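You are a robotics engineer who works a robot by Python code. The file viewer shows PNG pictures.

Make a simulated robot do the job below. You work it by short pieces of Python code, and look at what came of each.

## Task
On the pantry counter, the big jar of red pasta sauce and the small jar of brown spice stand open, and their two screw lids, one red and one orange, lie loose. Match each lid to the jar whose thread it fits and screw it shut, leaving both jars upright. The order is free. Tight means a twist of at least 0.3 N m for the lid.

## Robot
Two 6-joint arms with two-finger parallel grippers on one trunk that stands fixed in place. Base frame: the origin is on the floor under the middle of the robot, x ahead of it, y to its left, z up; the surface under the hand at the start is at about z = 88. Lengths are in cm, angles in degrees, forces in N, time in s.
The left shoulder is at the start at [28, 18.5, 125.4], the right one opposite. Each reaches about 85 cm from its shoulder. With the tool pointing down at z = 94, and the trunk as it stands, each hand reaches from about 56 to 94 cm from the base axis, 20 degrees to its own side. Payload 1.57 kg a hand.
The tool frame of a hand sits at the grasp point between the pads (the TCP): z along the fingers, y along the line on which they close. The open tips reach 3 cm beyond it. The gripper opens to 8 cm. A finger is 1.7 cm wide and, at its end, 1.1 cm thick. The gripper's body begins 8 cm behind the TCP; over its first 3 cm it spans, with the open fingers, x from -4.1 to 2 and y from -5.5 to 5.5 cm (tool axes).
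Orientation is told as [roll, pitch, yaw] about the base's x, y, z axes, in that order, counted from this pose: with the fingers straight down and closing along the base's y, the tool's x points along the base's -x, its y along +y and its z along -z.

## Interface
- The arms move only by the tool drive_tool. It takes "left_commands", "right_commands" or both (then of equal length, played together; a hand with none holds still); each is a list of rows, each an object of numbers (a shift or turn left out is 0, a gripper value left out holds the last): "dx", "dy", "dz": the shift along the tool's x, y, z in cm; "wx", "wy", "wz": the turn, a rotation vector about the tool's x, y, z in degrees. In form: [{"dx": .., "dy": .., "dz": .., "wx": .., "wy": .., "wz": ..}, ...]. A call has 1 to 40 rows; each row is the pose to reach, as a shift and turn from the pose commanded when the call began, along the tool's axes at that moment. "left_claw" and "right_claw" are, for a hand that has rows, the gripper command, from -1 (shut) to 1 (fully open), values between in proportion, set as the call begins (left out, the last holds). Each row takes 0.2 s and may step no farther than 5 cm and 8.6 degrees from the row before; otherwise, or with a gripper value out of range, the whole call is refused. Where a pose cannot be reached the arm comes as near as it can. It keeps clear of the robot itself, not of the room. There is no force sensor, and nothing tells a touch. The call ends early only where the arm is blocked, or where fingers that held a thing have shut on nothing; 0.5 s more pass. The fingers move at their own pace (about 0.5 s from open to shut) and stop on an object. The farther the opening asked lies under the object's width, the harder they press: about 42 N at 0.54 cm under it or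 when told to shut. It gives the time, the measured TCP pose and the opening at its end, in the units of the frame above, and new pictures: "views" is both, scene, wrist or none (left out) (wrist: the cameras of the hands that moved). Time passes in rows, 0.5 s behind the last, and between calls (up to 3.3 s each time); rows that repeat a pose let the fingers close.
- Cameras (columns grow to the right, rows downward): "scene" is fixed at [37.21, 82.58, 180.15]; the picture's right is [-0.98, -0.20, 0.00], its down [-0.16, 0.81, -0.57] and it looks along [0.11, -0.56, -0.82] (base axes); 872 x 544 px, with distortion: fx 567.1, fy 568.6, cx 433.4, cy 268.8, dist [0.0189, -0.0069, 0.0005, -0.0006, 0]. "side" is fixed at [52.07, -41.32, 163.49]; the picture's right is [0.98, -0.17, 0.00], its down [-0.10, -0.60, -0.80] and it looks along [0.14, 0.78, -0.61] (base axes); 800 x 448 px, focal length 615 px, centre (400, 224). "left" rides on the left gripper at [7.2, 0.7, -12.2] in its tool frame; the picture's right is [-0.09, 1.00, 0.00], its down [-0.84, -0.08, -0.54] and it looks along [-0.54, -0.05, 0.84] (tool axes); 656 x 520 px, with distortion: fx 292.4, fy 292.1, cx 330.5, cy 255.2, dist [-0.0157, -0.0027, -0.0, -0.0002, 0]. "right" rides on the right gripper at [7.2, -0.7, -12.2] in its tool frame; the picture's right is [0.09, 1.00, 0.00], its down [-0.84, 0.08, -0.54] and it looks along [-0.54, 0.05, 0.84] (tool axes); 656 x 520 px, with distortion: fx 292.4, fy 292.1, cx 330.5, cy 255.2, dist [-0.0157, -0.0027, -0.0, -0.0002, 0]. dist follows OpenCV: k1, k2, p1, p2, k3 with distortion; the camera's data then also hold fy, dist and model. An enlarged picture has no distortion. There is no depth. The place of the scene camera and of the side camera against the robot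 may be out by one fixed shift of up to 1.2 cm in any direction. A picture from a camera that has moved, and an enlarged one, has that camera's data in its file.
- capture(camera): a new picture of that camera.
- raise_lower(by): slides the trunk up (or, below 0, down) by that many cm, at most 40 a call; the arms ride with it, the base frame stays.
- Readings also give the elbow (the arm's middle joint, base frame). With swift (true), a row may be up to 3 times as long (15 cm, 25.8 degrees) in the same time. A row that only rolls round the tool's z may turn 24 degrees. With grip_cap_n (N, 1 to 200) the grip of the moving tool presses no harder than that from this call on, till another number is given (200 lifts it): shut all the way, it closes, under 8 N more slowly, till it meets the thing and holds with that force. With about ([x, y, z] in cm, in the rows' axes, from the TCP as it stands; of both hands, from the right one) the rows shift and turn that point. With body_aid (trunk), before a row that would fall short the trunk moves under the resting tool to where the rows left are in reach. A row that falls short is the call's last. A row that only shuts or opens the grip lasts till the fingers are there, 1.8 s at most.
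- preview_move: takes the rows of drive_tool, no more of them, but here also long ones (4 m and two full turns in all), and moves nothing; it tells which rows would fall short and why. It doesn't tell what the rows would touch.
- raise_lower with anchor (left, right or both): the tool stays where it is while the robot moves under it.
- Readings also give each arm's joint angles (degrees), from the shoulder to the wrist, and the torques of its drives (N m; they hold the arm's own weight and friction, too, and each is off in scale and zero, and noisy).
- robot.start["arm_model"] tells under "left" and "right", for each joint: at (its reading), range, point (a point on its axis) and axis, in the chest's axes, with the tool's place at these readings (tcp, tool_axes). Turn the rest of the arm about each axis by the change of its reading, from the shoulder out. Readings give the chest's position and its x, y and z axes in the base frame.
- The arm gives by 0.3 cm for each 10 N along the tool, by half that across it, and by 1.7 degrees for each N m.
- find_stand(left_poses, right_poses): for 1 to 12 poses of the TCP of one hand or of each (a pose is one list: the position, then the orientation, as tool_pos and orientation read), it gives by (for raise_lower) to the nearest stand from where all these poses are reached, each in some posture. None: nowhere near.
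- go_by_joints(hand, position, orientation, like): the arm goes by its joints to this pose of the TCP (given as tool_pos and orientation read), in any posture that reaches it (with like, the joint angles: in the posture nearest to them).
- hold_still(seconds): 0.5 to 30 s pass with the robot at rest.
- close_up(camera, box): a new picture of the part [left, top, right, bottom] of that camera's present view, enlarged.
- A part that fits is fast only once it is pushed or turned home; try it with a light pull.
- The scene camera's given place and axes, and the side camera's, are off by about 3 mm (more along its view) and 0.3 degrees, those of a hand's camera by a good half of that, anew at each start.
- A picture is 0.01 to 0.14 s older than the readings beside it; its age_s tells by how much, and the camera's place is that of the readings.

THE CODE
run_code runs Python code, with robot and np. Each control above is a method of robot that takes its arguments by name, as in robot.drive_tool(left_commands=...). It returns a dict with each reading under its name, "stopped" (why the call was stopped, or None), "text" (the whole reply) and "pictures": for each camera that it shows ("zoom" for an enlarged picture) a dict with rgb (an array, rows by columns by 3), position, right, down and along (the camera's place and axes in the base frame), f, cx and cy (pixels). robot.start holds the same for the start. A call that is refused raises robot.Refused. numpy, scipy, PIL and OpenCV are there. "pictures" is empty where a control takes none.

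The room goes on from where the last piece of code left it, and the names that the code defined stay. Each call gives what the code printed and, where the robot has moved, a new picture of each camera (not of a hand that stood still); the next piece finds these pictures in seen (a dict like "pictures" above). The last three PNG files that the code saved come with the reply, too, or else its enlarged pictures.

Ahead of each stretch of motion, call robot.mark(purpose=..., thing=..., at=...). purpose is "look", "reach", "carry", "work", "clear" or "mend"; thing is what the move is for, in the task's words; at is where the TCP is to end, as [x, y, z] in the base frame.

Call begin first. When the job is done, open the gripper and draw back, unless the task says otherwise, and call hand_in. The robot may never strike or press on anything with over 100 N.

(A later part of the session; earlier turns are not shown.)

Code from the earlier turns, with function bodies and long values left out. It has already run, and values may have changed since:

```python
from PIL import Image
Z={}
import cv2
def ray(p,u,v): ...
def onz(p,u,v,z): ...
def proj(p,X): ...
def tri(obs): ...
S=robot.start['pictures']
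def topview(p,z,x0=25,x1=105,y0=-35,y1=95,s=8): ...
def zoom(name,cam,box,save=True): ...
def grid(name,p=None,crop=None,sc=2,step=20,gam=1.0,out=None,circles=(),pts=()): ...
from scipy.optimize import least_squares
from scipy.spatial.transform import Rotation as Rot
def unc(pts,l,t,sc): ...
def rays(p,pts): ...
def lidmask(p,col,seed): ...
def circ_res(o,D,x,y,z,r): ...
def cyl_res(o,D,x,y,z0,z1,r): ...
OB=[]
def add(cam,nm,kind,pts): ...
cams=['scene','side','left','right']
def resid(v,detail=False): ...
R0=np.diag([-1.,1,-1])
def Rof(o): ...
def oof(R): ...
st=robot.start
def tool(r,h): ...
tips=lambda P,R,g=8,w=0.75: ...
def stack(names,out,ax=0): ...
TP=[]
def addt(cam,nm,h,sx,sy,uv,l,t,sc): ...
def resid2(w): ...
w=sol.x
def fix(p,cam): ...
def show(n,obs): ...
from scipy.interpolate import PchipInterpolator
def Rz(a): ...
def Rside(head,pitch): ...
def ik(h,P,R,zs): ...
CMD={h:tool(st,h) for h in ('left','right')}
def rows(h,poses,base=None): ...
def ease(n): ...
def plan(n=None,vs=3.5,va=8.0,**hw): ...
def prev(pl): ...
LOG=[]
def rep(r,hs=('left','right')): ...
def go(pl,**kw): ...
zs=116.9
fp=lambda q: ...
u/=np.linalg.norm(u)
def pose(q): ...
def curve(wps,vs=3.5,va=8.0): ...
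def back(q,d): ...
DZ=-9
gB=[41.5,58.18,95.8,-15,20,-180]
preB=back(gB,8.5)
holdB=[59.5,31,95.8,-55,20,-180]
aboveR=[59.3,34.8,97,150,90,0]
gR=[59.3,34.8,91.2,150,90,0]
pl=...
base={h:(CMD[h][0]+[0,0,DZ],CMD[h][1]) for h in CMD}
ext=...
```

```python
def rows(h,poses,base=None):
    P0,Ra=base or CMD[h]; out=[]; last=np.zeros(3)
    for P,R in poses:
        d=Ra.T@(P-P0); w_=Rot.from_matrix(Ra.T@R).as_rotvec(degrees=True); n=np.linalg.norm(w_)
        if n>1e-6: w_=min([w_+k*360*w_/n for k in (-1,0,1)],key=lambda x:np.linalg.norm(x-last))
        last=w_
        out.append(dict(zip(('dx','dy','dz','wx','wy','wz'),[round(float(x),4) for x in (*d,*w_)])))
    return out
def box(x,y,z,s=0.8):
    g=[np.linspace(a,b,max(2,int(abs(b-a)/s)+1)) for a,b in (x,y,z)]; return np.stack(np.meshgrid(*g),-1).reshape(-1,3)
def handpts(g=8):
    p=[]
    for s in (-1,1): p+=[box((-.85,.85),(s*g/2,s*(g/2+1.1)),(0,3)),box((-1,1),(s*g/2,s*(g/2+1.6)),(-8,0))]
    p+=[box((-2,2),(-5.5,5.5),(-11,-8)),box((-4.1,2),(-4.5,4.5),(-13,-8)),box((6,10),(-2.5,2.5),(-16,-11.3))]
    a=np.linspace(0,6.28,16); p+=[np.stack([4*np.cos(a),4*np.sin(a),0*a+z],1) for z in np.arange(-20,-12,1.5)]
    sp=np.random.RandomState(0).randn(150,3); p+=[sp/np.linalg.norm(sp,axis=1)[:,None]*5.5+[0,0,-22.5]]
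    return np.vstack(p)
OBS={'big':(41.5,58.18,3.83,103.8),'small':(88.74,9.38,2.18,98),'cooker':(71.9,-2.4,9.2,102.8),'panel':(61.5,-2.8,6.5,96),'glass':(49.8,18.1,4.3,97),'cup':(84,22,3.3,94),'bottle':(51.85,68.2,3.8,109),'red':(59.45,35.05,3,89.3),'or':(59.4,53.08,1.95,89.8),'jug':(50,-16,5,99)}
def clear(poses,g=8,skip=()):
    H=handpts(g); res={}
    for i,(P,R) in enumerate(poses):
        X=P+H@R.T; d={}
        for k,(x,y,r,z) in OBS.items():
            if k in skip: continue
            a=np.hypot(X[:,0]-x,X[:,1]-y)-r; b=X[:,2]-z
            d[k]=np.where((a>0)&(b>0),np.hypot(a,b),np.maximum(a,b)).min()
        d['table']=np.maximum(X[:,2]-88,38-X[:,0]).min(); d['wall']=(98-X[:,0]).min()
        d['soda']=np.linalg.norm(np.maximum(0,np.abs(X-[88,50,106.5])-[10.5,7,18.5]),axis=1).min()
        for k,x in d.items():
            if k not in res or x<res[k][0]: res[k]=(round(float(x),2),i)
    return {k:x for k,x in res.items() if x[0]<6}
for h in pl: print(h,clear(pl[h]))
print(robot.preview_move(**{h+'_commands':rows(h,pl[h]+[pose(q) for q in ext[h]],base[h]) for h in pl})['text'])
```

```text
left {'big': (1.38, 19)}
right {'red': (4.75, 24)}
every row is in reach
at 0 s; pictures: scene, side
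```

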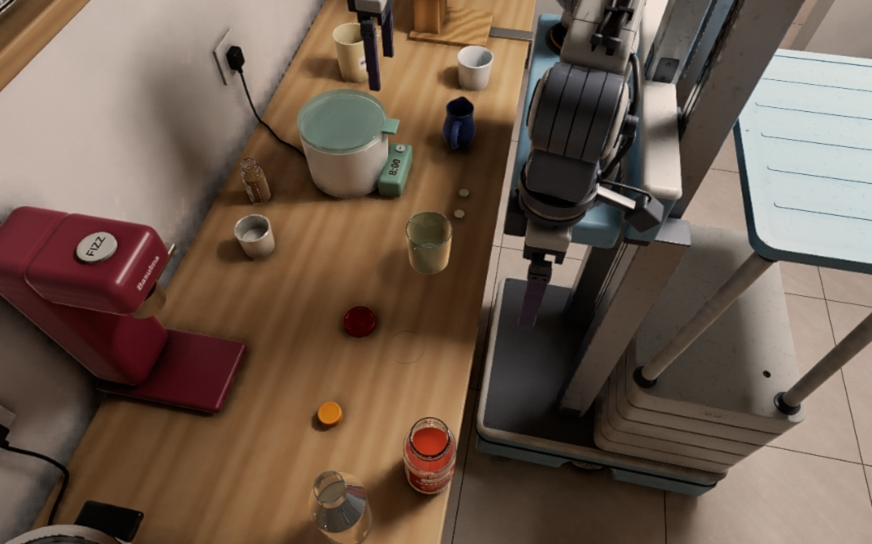

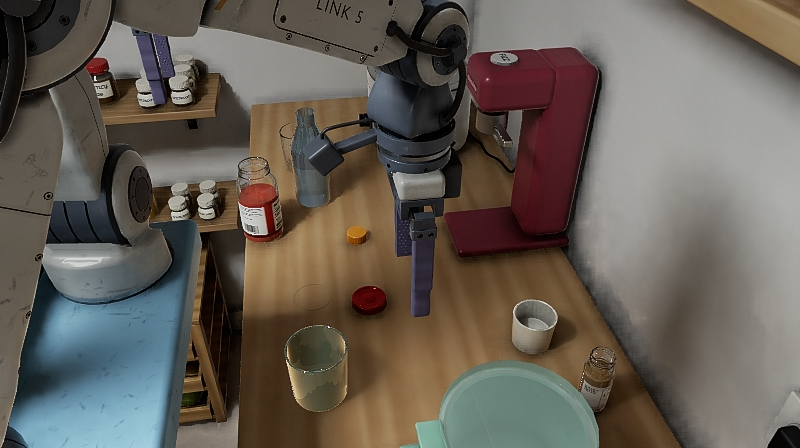

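```python
pl=plan(left=[[32.3,45.95,127.79+DZ,0,90,0],[30.3,55,107.5,-10,50,-135],preB],right=[[60.7,4.66,123.2+DZ,0,90,0],[60.3,25,108,90,90,0],aboveR])
print(len(pl['left']),[clear(pl[h]) for h in pl],max(ik('left',P,R,116.3)['j'][0] for P,R in pl['left']))
t=robot.preview_move(**{h+'_commands':rows(h,pl[h],base[h]) for h in pl})['text']; print(t)
assert t.startswith('every') and clear(pl['left'])['big'][0]>1.5
robot.mark(purpose='reach',thing='big jar of red pasta sauce (left hand) and red lid (right hand)',at=gB[:3])
r=robot.raise_lower(by=DZ); CMD.update(base); rep(r)
if not r['stopped']:
    r=go(pl)
```

```text
26 [{'big': (2.04, 22)}, {'red': (4.75, 25)}] 108.0
every row is in reach
t 1.6 stopped None chest z 116.29
left [ 32.28  45.81 118.92] [0.0, 0.1, 0.0] gap 8.01 | err [-0.02 -0.14  0.13] [0.  0.1 0. ] 
   j [81.0, -7.0, 0.0, 119.7, 0.0, 67.3, -80.9] tq [-0.38, -4.46, -0.21, -4.79, -0.04, -0.16, 0.02]
right [ 60.82   4.64 114.36] [0.0, -0.1, 0.0] gap 7.98 | err [ 0.12 -0.02  0.16] [ 0.  -0.1  0. ] 
   j [-35.3, 16.1, 0.0, 101.1, 0.0, 62.8, 35.3] tq [0.12, -9.65, -0.62, -5.11, 0.03, 0.0, 0.07]
t 7.4 stopped None chest z 116.31
left [33.73 60.11 98.72] [-0.1, 69.8, 165.1] gap 8.01 | err [-0.05 -0.14  0.01] [0.08 0.18 0.19] 
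   j [107.2, 61.2, 0.0, 86.1, 52.7, 88.8, 27.2] tq [-0.09, -15.5, -0.08, -2.82, 0.48, 0.73, -0.06]
right [59.28 34.81 97.06] [0.2, 0.1, 150.2] gap 7.98 | err [-0.02  0.01  0.06] [-0.22  0.01  0.2 ] 
   j [-59.6, 74.1, 0.0, 27.7, -0.1, 78.4, -90.6] tq [0.14, -19.76, -0.58, -5.42, -0.03, 0.01, 0.09]
at 7 s; pictures: scene, right, left, side
```

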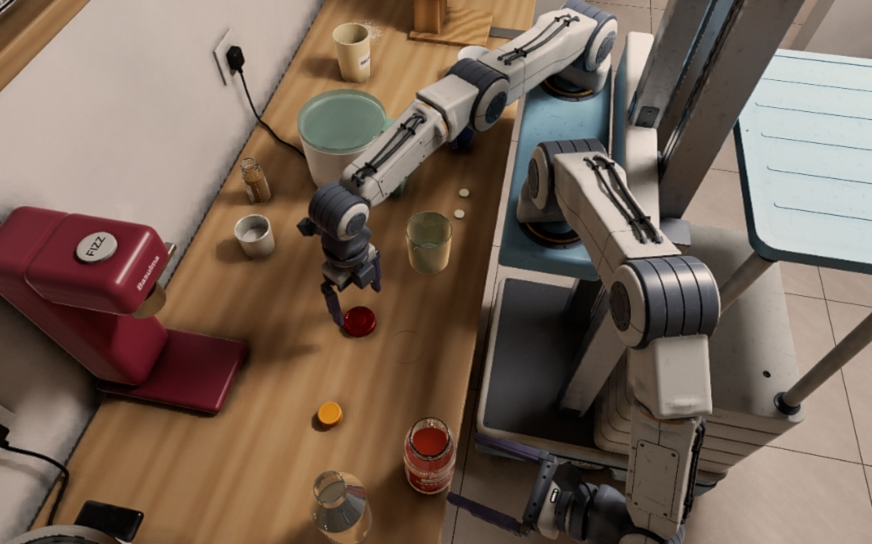

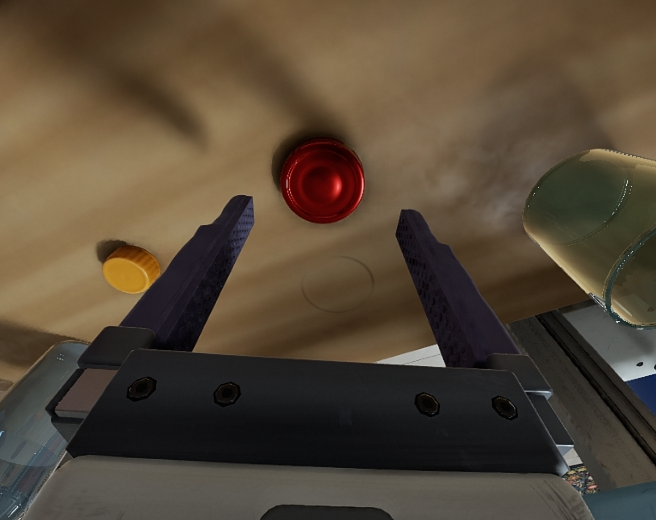

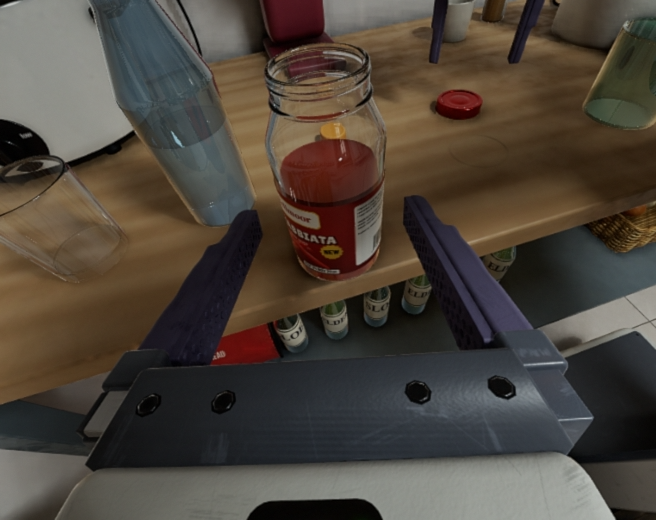

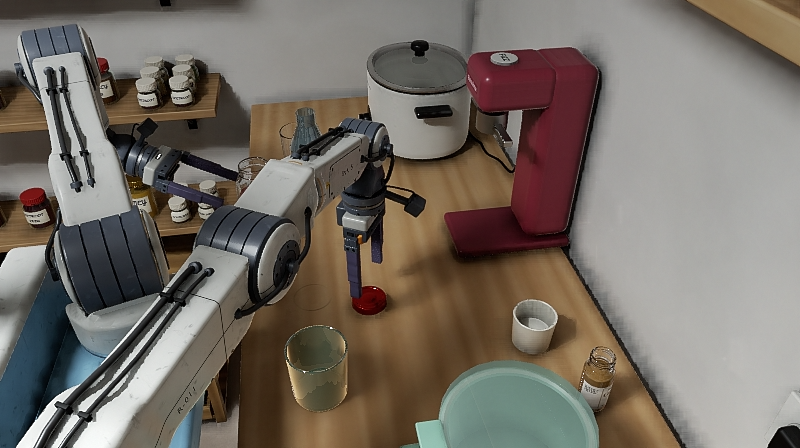

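```python
def zf(name,cam,box):
    p=fix(zoom(name,cam,box,False),cam); Z[name+'_raw']=Z[name]; Z[name]=p; return p
p=zf('l2','left',[200,30,460,300])
grid('l2',crop=(130,0,530,521),sc=2,gam=0.7,step=0,circles=[(41.5,58.18,103.76,2.61),(41.5,58.18,88.4,3.83),(41.5,58.18,96.5,3.83)],out='a')
p=zf('r2','right',[260,120,390,240])
grid('r2',sc=1.5,gam=0.7,step=0,circles=[(59.45,35.05,88,3.0),(59.45,35.05,89.18,3.0)],out='b')
c=lidmask(p,'red',(320,200)); D=rays(p,c)
s=least_squares(lambda x:cyl_res(p['position'],D,x[0],x[1],88,89.18,x[2]),[59.4,35,3],loss='soft_l1',f_scale=0.03); print(s.x,s.fun.std())
p=zf('l3','left',[410,30,540,130])
grid('l3',sc=1.5,gam=0.7,step=0,circles=[(59.45,35.05,88,3.0),(59.45,35.05,89.18,3.0)],pts=tips(*tool(r,'right'),8.2,0.82),out='c')
```

```text
[59.48499562 34.93865344  2.97168802] 0.039220187451864036
at 7 s; pictures: a.png, b.png, c.png
```

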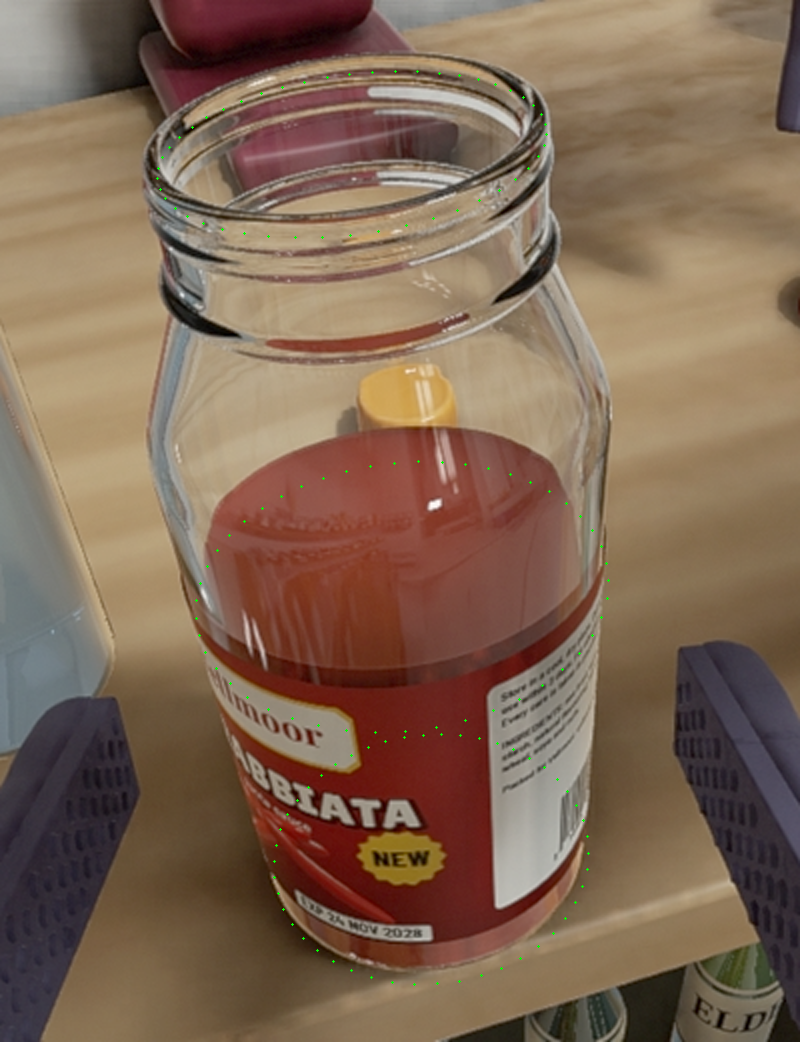

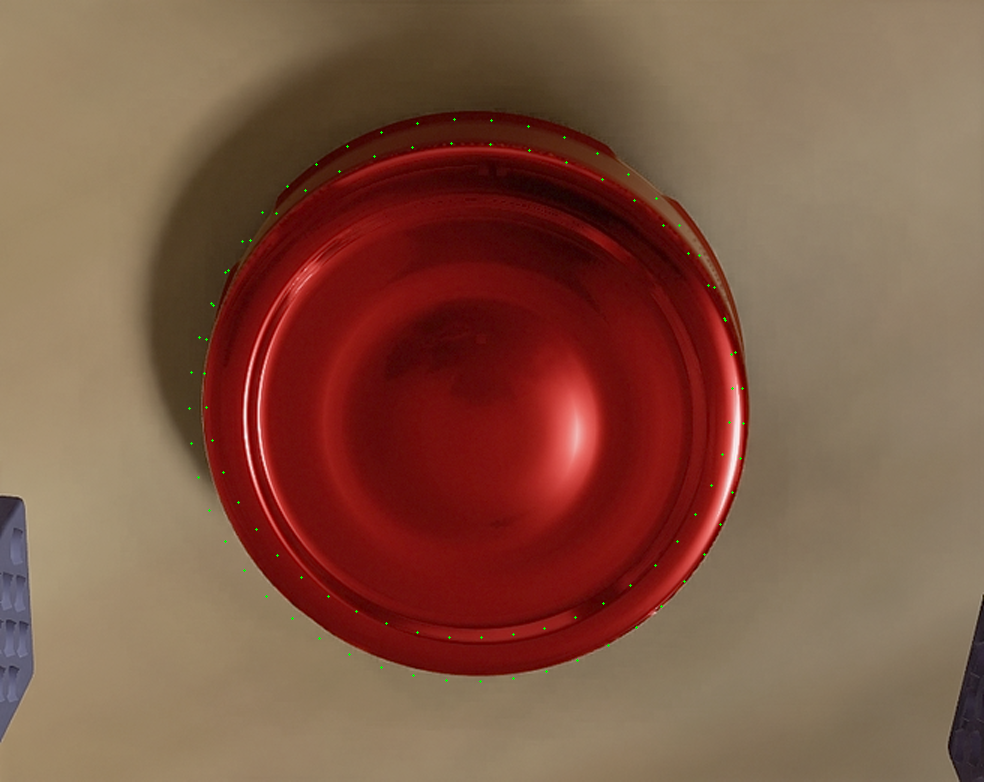

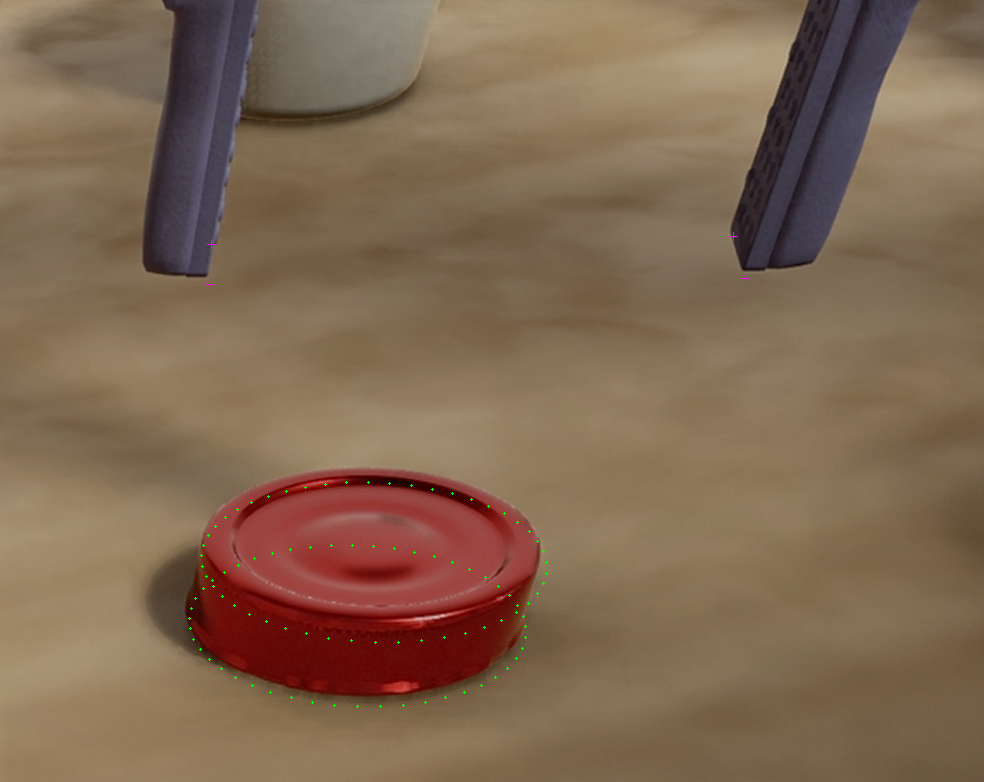

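```python
p=Z['l2']; PL,RL=tool(r,'left')
D=rays(p,unc([(150,465),(182,580),(205,655),(240,770),(270,870),(610,440),(606,560),(600,680),(592,780),(585,855)],130,0,2))
D2=rays(p,unc([(400,60),(290,73),(200,110),(155,160),(180,203),(280,223),(400,208),(490,170),(535,118),(490,74)],130,0,2))
s=least_squares(lambda x:np.r_[cyl_res(p['position'],D,x[0],x[1],88.4,101,x[2]),circ_res(p['position'],D2,x[0],x[1],x[3],x[4]),(x[2]-3.82)*1,(x[4]-2.61)*2],[41.5,58.2,3.83,103.8,2.6]); print(s.x.round(3),s.fun.round(2))
print('in tool',RL.T@(np.r_[s.x[:2],95.8]-PL))
grid('l2',crop=(130,0,530,521),sc=2,gam=0.7,step=0,circles=[(*s.x[:2],s.x[3],s.x[4])]+[(*s.x[:2],z,s.x[2]) for z in (89,96,100)],pts=tips(PL,RL,8.2,0.82),out='a')
PR,RR=tool(r,'right'); print('lid in tool',RR.T@(np.array([59.485,34.94,88])-PR))
```

```text
[ 41.809  58.161   3.857 103.812   2.591] [-0.06 -0.01 -0.01 -0.01  0.01 -0.05  0.02  0.07  0.05  0.02  0.01  0.02
 -0.05  0.01  0.08  0.05 -0.03 -0.1  -0.04 -0.02  0.04 -0.04]
in tool [ 0.1284683  -0.17824964  8.80594994]
lid in tool [ 0.09747246 -0.24631381  9.05937932]
at 7 s; pictures: a.png
```

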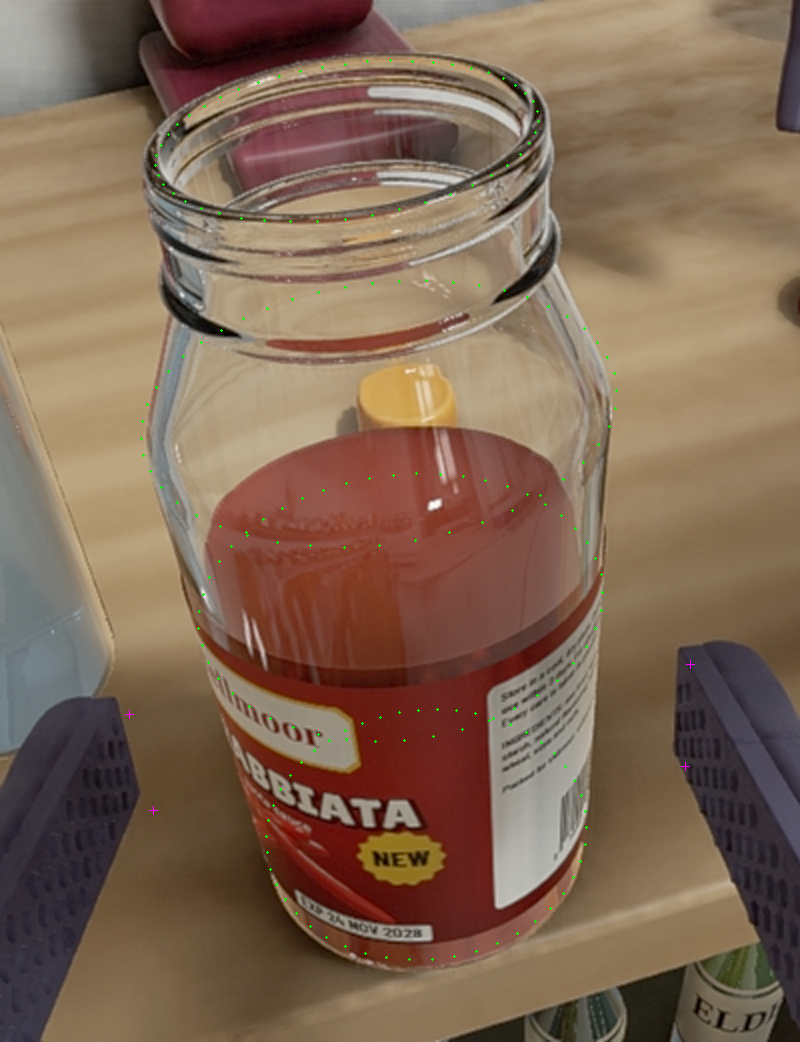

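```python
def camA(p): return np.stack([p['right'],p['down'],p['along']],1)
AM=st['arm_model']
def fk(r,h):
    m=AM[h]; R=np.eye(3); t=np.zeros(3)
    for a0,a,pt,ax in zip(m['at'],r[h+'_joint angles'],m['point'],m['axis']):
        if not any(ax): continue
        Q=Rot.from_rotvec(np.radians(a-a0)*np.array(ax)).as_matrix(); t=t+R@(np.array(pt)-Q@pt); R=R@Q
    C=np.array(r['chest axes']).T
    return np.array(r['chest position'])+C@(t+R@m['tcp']), C@R@np.array(m['tool_axes']).T
for h,nm in (('left','l2_raw'),('right','r2_raw')):
    for rr,p in ((st,S[h]),(r,Z[nm]),(r,seen[h])):
        for lab,(P,R) in (('read',tool(rr,h)),('fk',fk(rr,h))):
            print(h,lab,P.round(2),(R.T@(p['position']-P)).round(3),(R.T@camA(p)).T.round(4).tolist())
    print('cmd',CMD[h][0])
print(r['chest position'],r['chest axes'])
c=robot.capture(camera='left'); print(c['text'])
```

```text
left read [ 32.24  45.94 127.82] [  7.111   0.61  -12.118] [[-0.0907, 0.9959, 0.0002], [-0.8363, -0.076, -0.5433], [-0.541, -0.0495, 0.8397]]
left fk [ 32.33  45.95 127.77] [  7.185   0.604 -12.18 ] [[-0.0912, 0.9959, 0.0003], [-0.8372, -0.0765, -0.5418], [-0.5395, -0.0497, 0.8406]]
left read [33.73 60.11 98.72] [  7.288   0.431 -11.992] [[-0.0927, 0.9957, -0.0012], [-0.8376, -0.0787, -0.5407], [-0.5385, -0.0491, 0.8412]]
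left fk [33.91 60.13 98.66] [  7.288   0.505 -12.163] [[-0.092, 0.9958, 0.0001], [-0.8374, -0.0774, -0.5412], [-0.5389, -0.0499, 0.8409]]
left read [33.73 60.11 98.72] [  7.288   0.431 -11.992] [[-0.0927, 0.9957, -0.0012], [-0.8376, -0.0787, -0.5407], [-0.5385, -0.0491, 0.8412]]
left fk [33.91 60.13 98.66] [  7.288   0.505 -12.163] [[-0.092, 0.9958, 0.0001], [-0.8374, -0.0774, -0.5412], [-0.5389, -0.0499, 0.8409]]
cmd [33.785 60.247 98.707]
right read [ 60.68   4.59 123.25] [  7.1   -0.62 -12.09] [[0.0929, 0.9957, -0.0004], [-0.8371, 0.0779, -0.5415], [-0.5391, 0.0506, 0.8407]]
right fk [ 60.72   4.74 123.15] [  7.143  -0.769 -12.192] [[0.0926, 0.9957, -0.0005], [-0.837, 0.0776, -0.5417], [-0.5393, 0.0505, 0.8406]]
right read [59.28 34.81 97.06] [  7.161  -0.509 -12.109] [[0.0935, 0.9956, -0.0008], [-0.8367, 0.0783, -0.5421], [-0.5397, 0.0513, 0.8403]]
right fk [59.34 34.74 96.92] [  7.072  -0.529 -12.248] [[0.0933, 0.9956, -0.0005], [-0.8368, 0.0782, -0.542], [-0.5396, 0.051, 0.8404]]
right read [59.28 34.81 97.06] [  7.161  -0.509 -12.109] [[0.0935, 0.9956, -0.0008], [-0.8367, 0.0783, -0.5421], [-0.5397, 0.0513, 0.8403]]
right fk [59.34 34.74 96.92] [  7.072  -0.529 -12.248] [[0.0933, 0.9956, -0.0005], [-0.8368, 0.0782, -0.542], [-0.5396, 0.051, 0.8404]]
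cmd [59.3 34.8 97. ]
[28.07, 0.01, 116.31] [[1.0, 0.0, -0.0001], [0.0, 1.0, -0.0001], [0.0001, 0.0001, 1.0]]
taken
at 7 s; pictures: none, as the robot has not moved
```

```python
MN={'left':np.array([7.2,0.62,-12.17]),'right':np.array([7.17,-0.64,-12.17])}
MA={'left':np.array([[-0.092,0.9958,0],[-0.8372,-0.0774,-0.5415],[-0.5392,-0.0499,0.8407]]).T,'right':np.array([[0.0925,0.9957,0],[-0.8371,0.0777,-0.5415],[-0.5392,0.0501,0.8407]]).T}
MA={h:Rot.from_matrix(MA[h]).as_matrix() for h in MA}
def best(r,h,p=None):
    p=p or robot.capture(camera=h)['pictures'][h]
    a=[tool(r,h),fk(r,h)]; Rc=camA(p)@MA[h].T; a.append((p['position']-Rc@MN[h],Rc))
    return np.mean([x[0] for x in a],0),Rot.from_matrix([x[1] for x in a]).mean().as_matrix()
T={'left0':best(st,'left',S['left']),'right0':best(st,'right',S['right']),'left1':best(r,'left'),'right1':best(r,'right')}
print({k:x[0].round(2) for k,x in T.items()})
OB2=[]
for cam,o,kind,D in OB: OB2.append((cam,cam+'0',kind,D@camA(S[cam])))
def add2(cam,key,nm,kind,pts): OB2.append((cam,key,kind,rays(Z[nm],pts)@camA(Z[nm])))
add2('left','left1','l2','bbody',unc([(150,465),(182,580),(205,655),(240,770),(270,870),(610,440),(606,560),(599,680),(590,780),(584,855)],130,0,2))
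add2('left','left1','l2','brim',unc([(400,60),(290,73),(200,110),(155,160),(180,203),(280,223),(400,208),(490,170),(535,118),(490,74)],130,0,2))
add2('right','right1','r2','red',unc([(475,111),(340,152),(280,193),(222,290),(202,410),(240,548),(340,640),(480,675),(620,635),(715,535),(749,410),(725,280),(675,202),(590,142)],0,0,1.5))
add2('left','left1','l3','red',unc([(355,467),(260,483),(203,535),(189,620),(250,672),(380,694),(480,672),(525,625),(540,550),(470,487)],0,0,1.5))
TP2=[(cam,cam+'0',d@camA(S[cam]),'left0' if cam=='left' else 'right0',sx,sy) for cam,o,d,_,sx,sy in TP]
for sx,sy,uv in [(-1,-1,(207,276)),(-1,1,(743,269)),(1,1,(730,229))]:
    TP2.append(('left','left1',(rays(Z['l3'],unc([uv],0,0,1.5))@camA(Z['l3']))[0],'right1',sx,sy))
keys=list(T)
def unpack(w):
    C=w[22:46].reshape(4,6); dT=w[48:].reshape(-1,3)
    TT={k:(T[k][0]+dT[i],T[k][1]) for i,k in enumerate(keys)}
    def campose(cam,key):
        c=C[cams.index(cam)]; Q=Rot.from_rotvec(np.radians(c[3:])).as_matrix()
        if cam in MN: P,R=TT[key]; return P+R@(MN[cam]+c[:3]),R@Q@MA[cam]
        return S[cam]['position']+c[:3],Q@camA(S[cam])
    return C,dT,TT,campose
def resid3(w,detail=False):
    zt,bx,by,bz,br,bR,sx,sy,sz,sr,sR,rx,ry,rh,rr,ox,oy,oh,orr,gx,gy,gr=w[:22]; hw,yp=w[46:48]
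    C,dT,TT,campose=unpack(w); out=[]
    for cam,key,kind,D in OB2:
        o,A=campose(cam,key); D=D@A.T
        r={'brim':lambda:circ_res(o,D,bx,by,bz,br),'srim':lambda:circ_res(o,D,sx,sy,sz,sr),'ring':lambda:circ_res(o,D,gx,gy,zt,gr),'bbody':lambda:cyl_res(o,D,bx,by,zt+0.5,zt+12.5,bR),
           'sbody':lambda:cyl_res(o,D,sx,sy,zt+0.2,zt+8,sR),'red':lambda:cyl_res(o,D,rx,ry,zt,zt+rh,rr),'or':lambda:cyl_res(o,D,ox,oy,zt,zt+oh,orr)}[kind]()
        if detail and key[-1]=='1': print(key,kind,r.mean().round(3),r.std().round(3))
        out.append(r/0.06)
    for cam,key,d,tk,sx_,sy_ in TP2:
        o,A=campose(cam,key); P,R=TT[tk]; e=np.cross(A@d,P+R@[sx_*hw,sy_*yp,3]-o)
        if detail: print(key,tk,np.linalg.norm(e).round(3),end='; ')
        out.append(e/(0.015 if key==tk else 0.04))
    out+= [(C/np.array([[.8,.8,.8,.3,.3,.3]]*2+[[.2,.2,.25,.2,.2,.2]]*2)).ravel(),dT.ravel()/0.04,[(yp-4.09)/0.05]]
    return np.concatenate(out)
w0=np.r_[w,np.zeros(12)]; w0[34:46]=0
sol=least_squares(resid3,w0,loss='soft_l1'); w3=sol.x; _=resid3(w3,True)
print(dict(zip('zt,bx,by,bz,br,bR,sx,sy,sz,sr,sR,rx,ry,rh,rr,ox,oy,oh,orr,gx,gy,gr'.split(','),w3.round(2).tolist())),w3[46:].round(2))
C,dT,TT,_=unpack(w3); CC=dict(zip(cams,C)); print(C.round(2))
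P,R=TT['left1']; print('left',P.round(2),P-CMD['left'][0],'jar in tool',R.T@(np.r_[w3[1:3],95.8]-P),Rot.from_matrix(R@CMD['left'][1].T).as_rotvec(degrees=True))
P,R=TT['right1']; print('right',P.round(2),P-CMD['right'][0],'lid in tool',R.T@(np.r_[w3[11:13],w3[0]]-P),Rot.from_matrix(R@CMD['right'][1].T).as_rotvec(degrees=True))
def fix(p,cam,TR=None):
    c=CC[cam]; Q=Rot.from_rotvec(np.radians(c[3:])).as_matrix(); q=dict(p)
    if cam in MN:
        P,R=TR or best(LOG[-1],cam,p); q['position']=P+R@(MN[cam]+c[:3]); A=R@Q@MA[cam]; q['tool']=(P,R)
    else: q['position']=np.array(p['position'])+c[:3]; A=Q@camA(p)
    q['right'],q['down'],q['along']=A.T; return q
```

```text
{'left0': array([ 32.31,  45.94, 127.79]), 'right0': array([ 60.72,   4.65, 123.19]), 'left1': array([33.87, 60.16, 98.71]), 'right1': array([59.27, 34.75, 97.  ])}
left1 bbody -0.001 0.032
left1 brim -0.035 0.045
right1 red -0.015 0.024
left1 red 0.006 0.044
side0 right0 0.014; side0 right0 0.006; scene0 right0 0.005; scene0 right0 0.022; right0 right0 0.003; right0 right0 0.004; right0 right0 0.013; right0 right0 0.009; left0 left0 0.012; left0 left0 0.013; left0 left0 0.004; left0 left0 0.059; left1 right1 0.006; left1 right1 0.018; left1 right1 0.03; {'zt': 87.98, 'bx': 41.59, 'by': 58.13, 'bz': 103.71, 'br': 2.6, 'bR': 3.83, 'sx': 88.76, 'sy': 9.38, 'sz': 97.92, 'sr': 1.55, 'sR': 2.18, 'rx': 59.51, 'ry': 35.02, 'rh': 1.21, 'rr': 2.99, 'ox': 59.47, 'oy': 53.02, 'oh': 1.59, 'orr': 1.89, 'gx': 49.99, 'gy': 38.06, 'gr': 3.25} [ 0.82  4.1   0.01 -0.03 -0.01  0.01 -0.01 -0.01 -0.01  0.01  0.05  0.
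  0.02 -0.01]
[[-0.81  0.24 -0.28 -0.13  0.21 -0.12]
 [-0.65  0.02 -0.44  0.15 -0.19  0.12]
 [-0.03  0.12  0.02  0.23 -0.21  0.19]
 [-0.13  0.18  0.15 -0.09  0.02  0.07]]
left [33.86 60.16 98.76] [ 0.07071241 -0.08253866  0.05082846] jar in tool [-0.01693055 -0.02039072  8.52939609] [0.08541845 0.16026452 0.13652046]
right [59.27 34.77 96.99] [-0.02773634 -0.02863483 -0.01316681] lid in tool [ 0.07306403 -0.36732101  9.00653591] [-0.23279483  0.03524282  0.22575425]
at 7 s; pictures: none, as the robot has not moved
```

```python
gB=[41.56,58.18,95.78,-15,20,-180]; gR=[59.43,34.83,91.15,150,90,0]
pl=plan(vs=1.2,left=[preB,gB],right=[aboveR,gR]); t=prev(pl)['text']; assert t.startswith('every')
robot.mark(purpose='reach',thing='big jar of red pasta sauce (left hand) and red lid (right hand)',at=gB[:3])
r=go(pl)
ok=not r['stopped'] and all(np.linalg.norm(tool(r,h)[0]-CMD[h][0])<0.3 for h in CMD)
p=zoom('sc_big2','scene',[380,400,500,510],False)
tpl=Z['sc_big']['rgb'][75:290,275:495]; m=cv2.matchTemplate(p['rgb'],tpl,cv2.TM_CCOEFF_NORMED); loc=np.array(cv2.minMaxLoc(m)[3])-[275,75]; print('jar shift px',loc,m.max())
if ok and np.abs(loc).max()<10:
    r=go({h:[CMD[h]] for h in CMD},left_claw=-1,right_claw=-1)
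Image.fromarray(p['rgb']).save('a.png')
```

```text
every row is in reach
t 9.8 stopped None chest z 116.31
left [41.47 58.03 95.83] [-0.4, 69.9, 164.8] gap 8.01 | err [-0.09 -0.15  0.05] [0.16 0.06 0.18] 
   j [98.8, 61.5, 0.0, 95.0, 60.7, 80.4, 21.6] tq [-0.58, -14.36, -0.07, -2.22, 0.39, 0.79, -0.04]
right [59.44 34.83 91.2 ] [0.1, 0.1, 150.1] gap 7.98 | err [0.01 0.   0.05] [-0.14 -0.04  0.1 ] 
   j [-59.6, 79.9, 0.0, 26.7, -0.1, 73.5, -90.5] tq [0.07, -19.2, -0.71, -6.03, 0.01, 0.0, 0.1]
jar shift px [0 0] 0.7040224
t 10.7 stopped None chest z 116.31
left [41.43 58.04 95.96] [0.4, 69.8, 165.5] gap 7.34 | err [-0.13 -0.14  0.18] [-0.08  0.23  0.12] 
   j [98.8, 61.6, 0.0, 94.8, 60.7, 80.5, 22.0] tq [-0.58, -13.82, -0.31, -1.73, -0.14, 0.94, 0.01]
right [59.39 34.82 91.14] [0.1, 0.1, 150.1] gap 5.96 | err [-0.04 -0.01 -0.01] [-0.14 -0.04  0.1 ] 
   j [-59.6, 80.3, 0.0, 26.1, -0.1, 73.8, -90.5] tq [0.04, -19.36, -0.54, -5.75, -0.02, 0.09, 0.05]
at 11 s; pictures: scene, right, left, side, a.png
```

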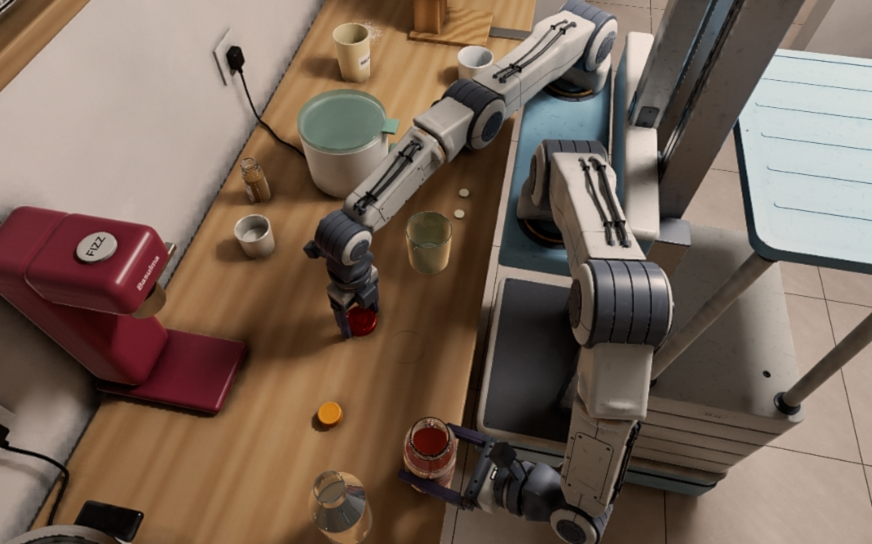

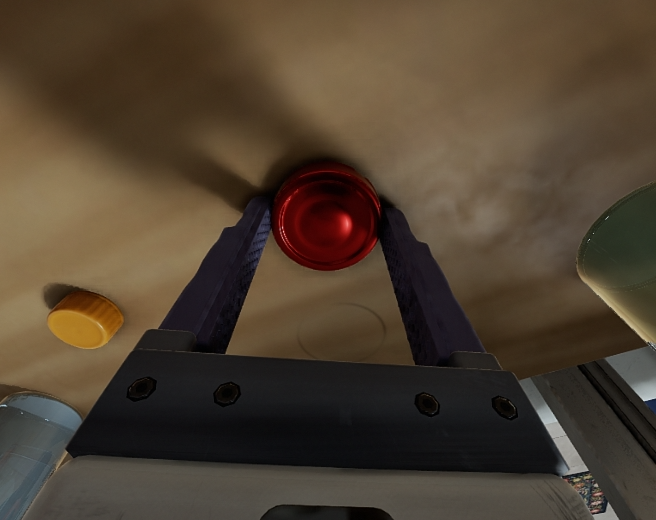

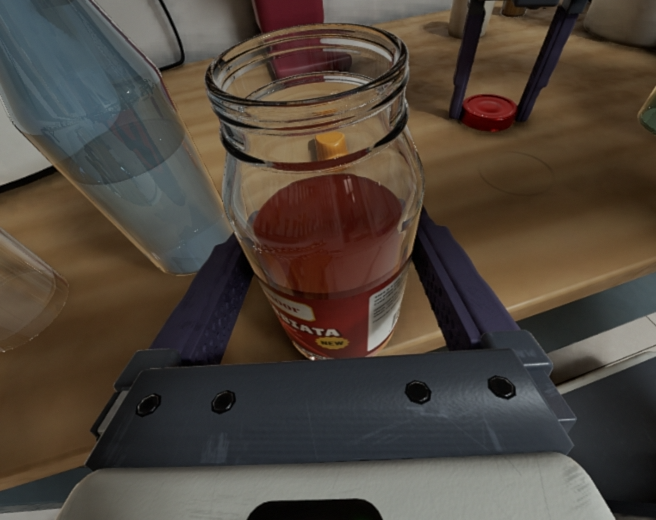

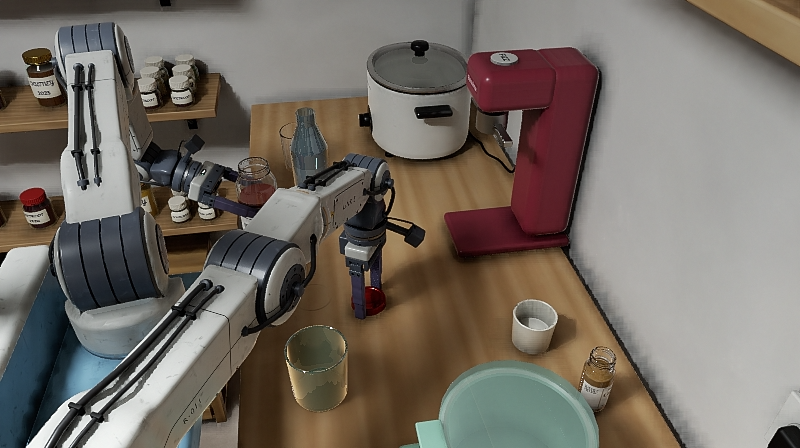

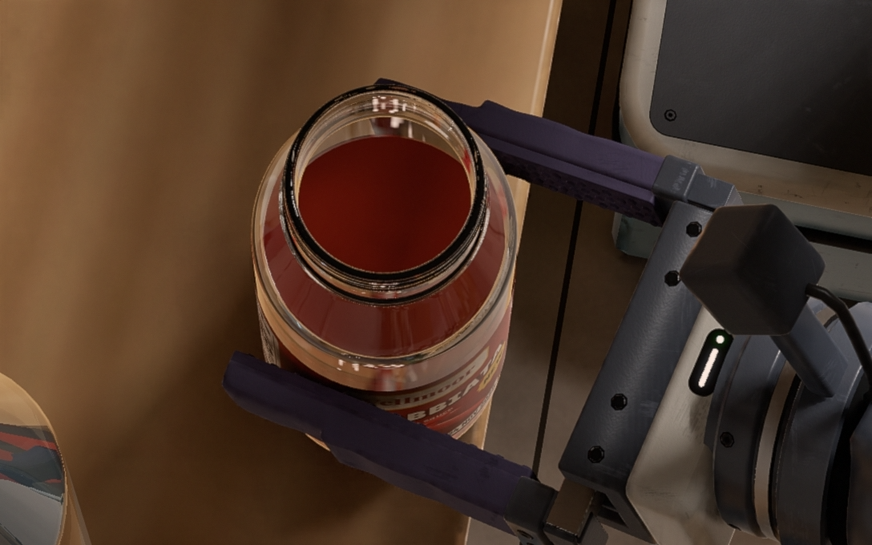

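```python
zf('l4','left',[170,0,460,230]); zf('r4','right',[250,150,410,280])
holdB=[59.5,31,95.8,-55,20,-180]; overB=[59.5,31,109.8,222,90,0]
pl=plan(vs=2.0,left=[gB,[42.3,57.3,97.8,-16,20,-180],[50,45,98.4,-34,20,-180],[58.7,32.1,97.3,-54,20,-180],holdB]); n=len(pl['left'])
pr=plan(vs=2.2,right=[gR,[59.3,34.2,96,162,90,0],overB])['right']; print(n,len(pr))
pl['right']=pr+[pr[-1]]*(n-len(pr))
print(clear(pl['left'],7.4,('big','red')),clear(pl['right'],6,('red',)))
print([(round(float(np.linalg.norm(a[0][:2]-b[0][:2])),1),round(float(b[0][2]-3.2-a[0][2]-7.95),1)) for a,b in zip(pl['left'],pl['right'])])
t=prev(pl)['text']; assert t.startswith('every')
robot.mark(purpose='carry',thing='big jar of red pasta sauce (left hand) and red lid (right hand)',at=holdB[:3])
r=go(pl)
```

```text
20 12
{'bottle': (4.87, 0), 'table': (5.98, 19)} {'table': (0.87, 0)}
[(29.2, -15.7), (28.8, -15.4), (27.2, -13.7), (25.5, -11.7), (23.9, -9.6), (22.4, -7.6), (20.8, -5.7), (19.3, -4.0), (17.7, -2.5), (16.2, -1.1), (14.5, -0.2), (12.7, 0.3), (10.8, 0.4), (8.9, 0.5), (6.9, 0.6), (5.0, 0.8), (3.1, 1.0), (1.2, 1.4), (0.4, 2.3), (0.0, 2.8)]
every row is in reach
t 15.1 stopped None chest z 116.31
left [59.5  30.94 95.88] [-0.3, 70.0, 124.9] gap 7.34 | err [-0.   -0.06  0.08] [ 0.06 -0.08  0.18] 
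   j [57.1, 55.2, 0.0, 119.0, 66.4, 72.3, 5.4] tq [-0.53, -13.95, -0.17, -0.8, -0.03, 1.6, 0.06]
right [ 59.52  31.09 109.94] [-0.2, -0.1, -138.1] gap 5.96 | err [0.02 0.09 0.14] [ 0.08  0.21 -0.1 ] 
   j [-57.5, 56.3, 0.0, 39.3, 0.1, 84.4, -164.4] tq [0.2, -18.02, -0.37, -5.81, 0.02, 0.08, 0.06]
at 15 s; pictures: scene, right, left, side, 065_zoom.png, 066_zoom.png
```

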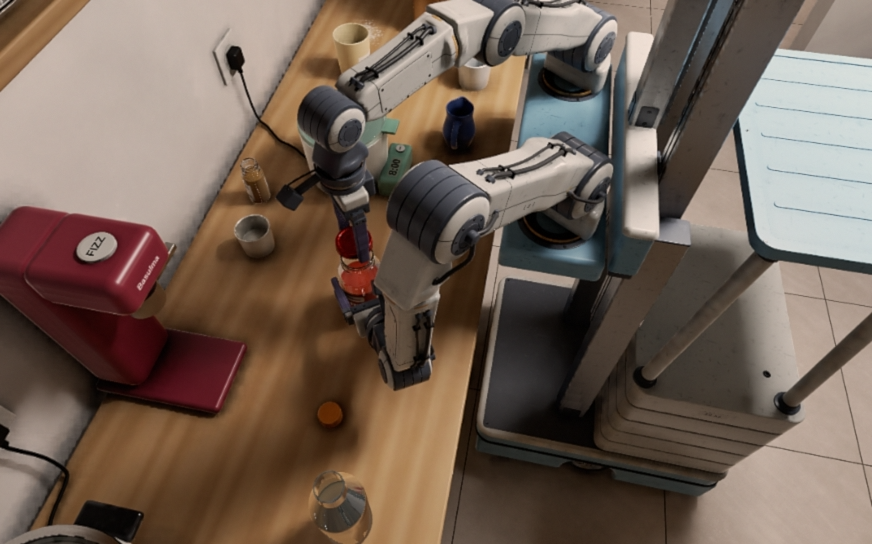

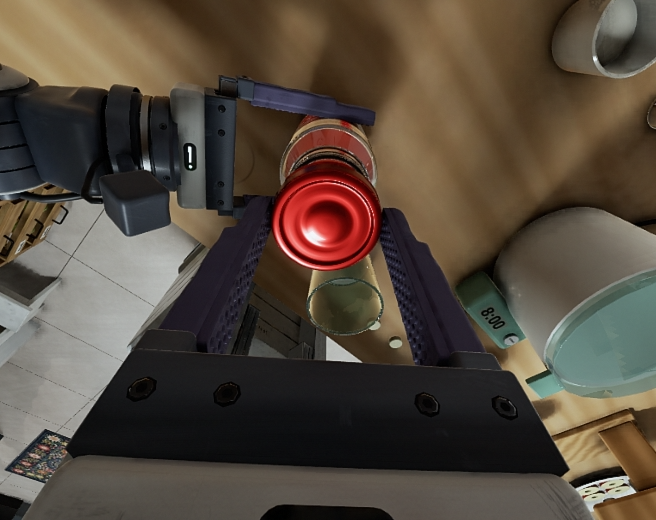

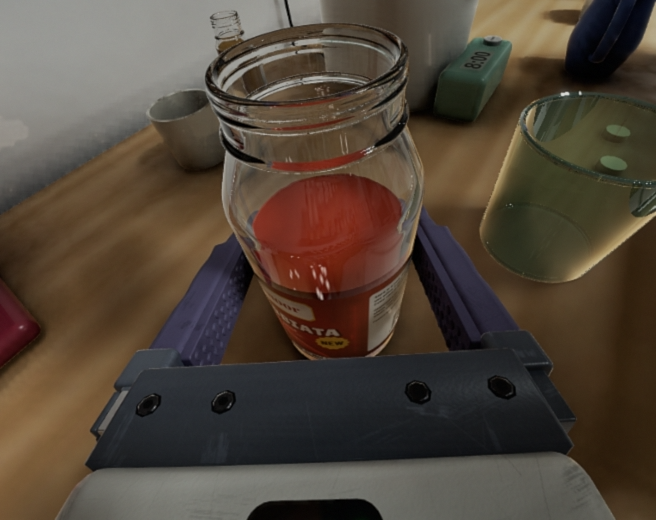

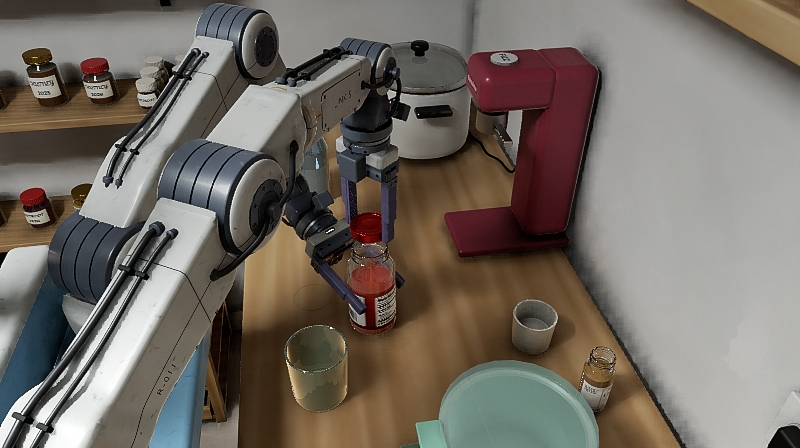

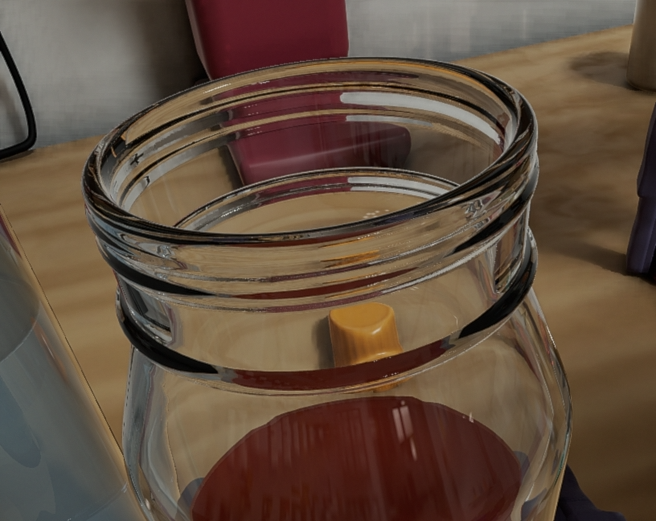

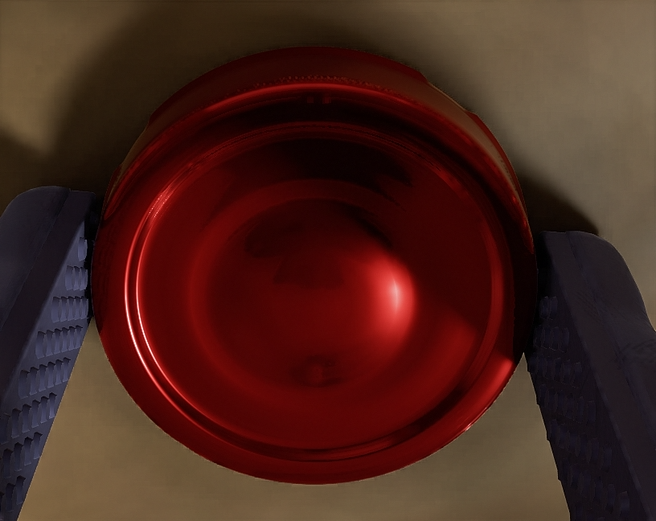

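```python
PR,RR=best(r,'right'); PL,RL=best(r,'left'); print(PR,PL)
lid=[(PR[0],PR[1],PR[2]-3.17,3.0),(PR[0],PR[1],PR[2]-1.96,3.0)]; rim=[(PL[0],PL[1],103.71,2.6)]
zf('si5','side',[330,200,410,275]); grid('si5',crop=(200,0,600,448),sc=2,gam=0.7,step=0,circles=lid+rim,out='a1')
zf('sc5','scene',[315,215,395,305]); grid('sc5',crop=(260,40,610,488),sc=2,gam=0.7,step=0,circles=lid+rim,out='a2'); stack(['a1','a2'],'a',1)
zf('r5','right',[250,105,410,280]); grid('r5',crop=(100,0,560,521),sc=2,gam=0.7,step=0,circles=lid+rim,out='b')
zf('l5','left',[170,0,460,230]); grid('l5',sc=1.5,gam=0.7,step=0,circles=rim,out='c')
```

```text
[ 59.51323099  31.03712859 109.84111824] [59.52196415 30.96184606 95.84452711]
at 15 s; pictures: a.png, b.png, c.png
```

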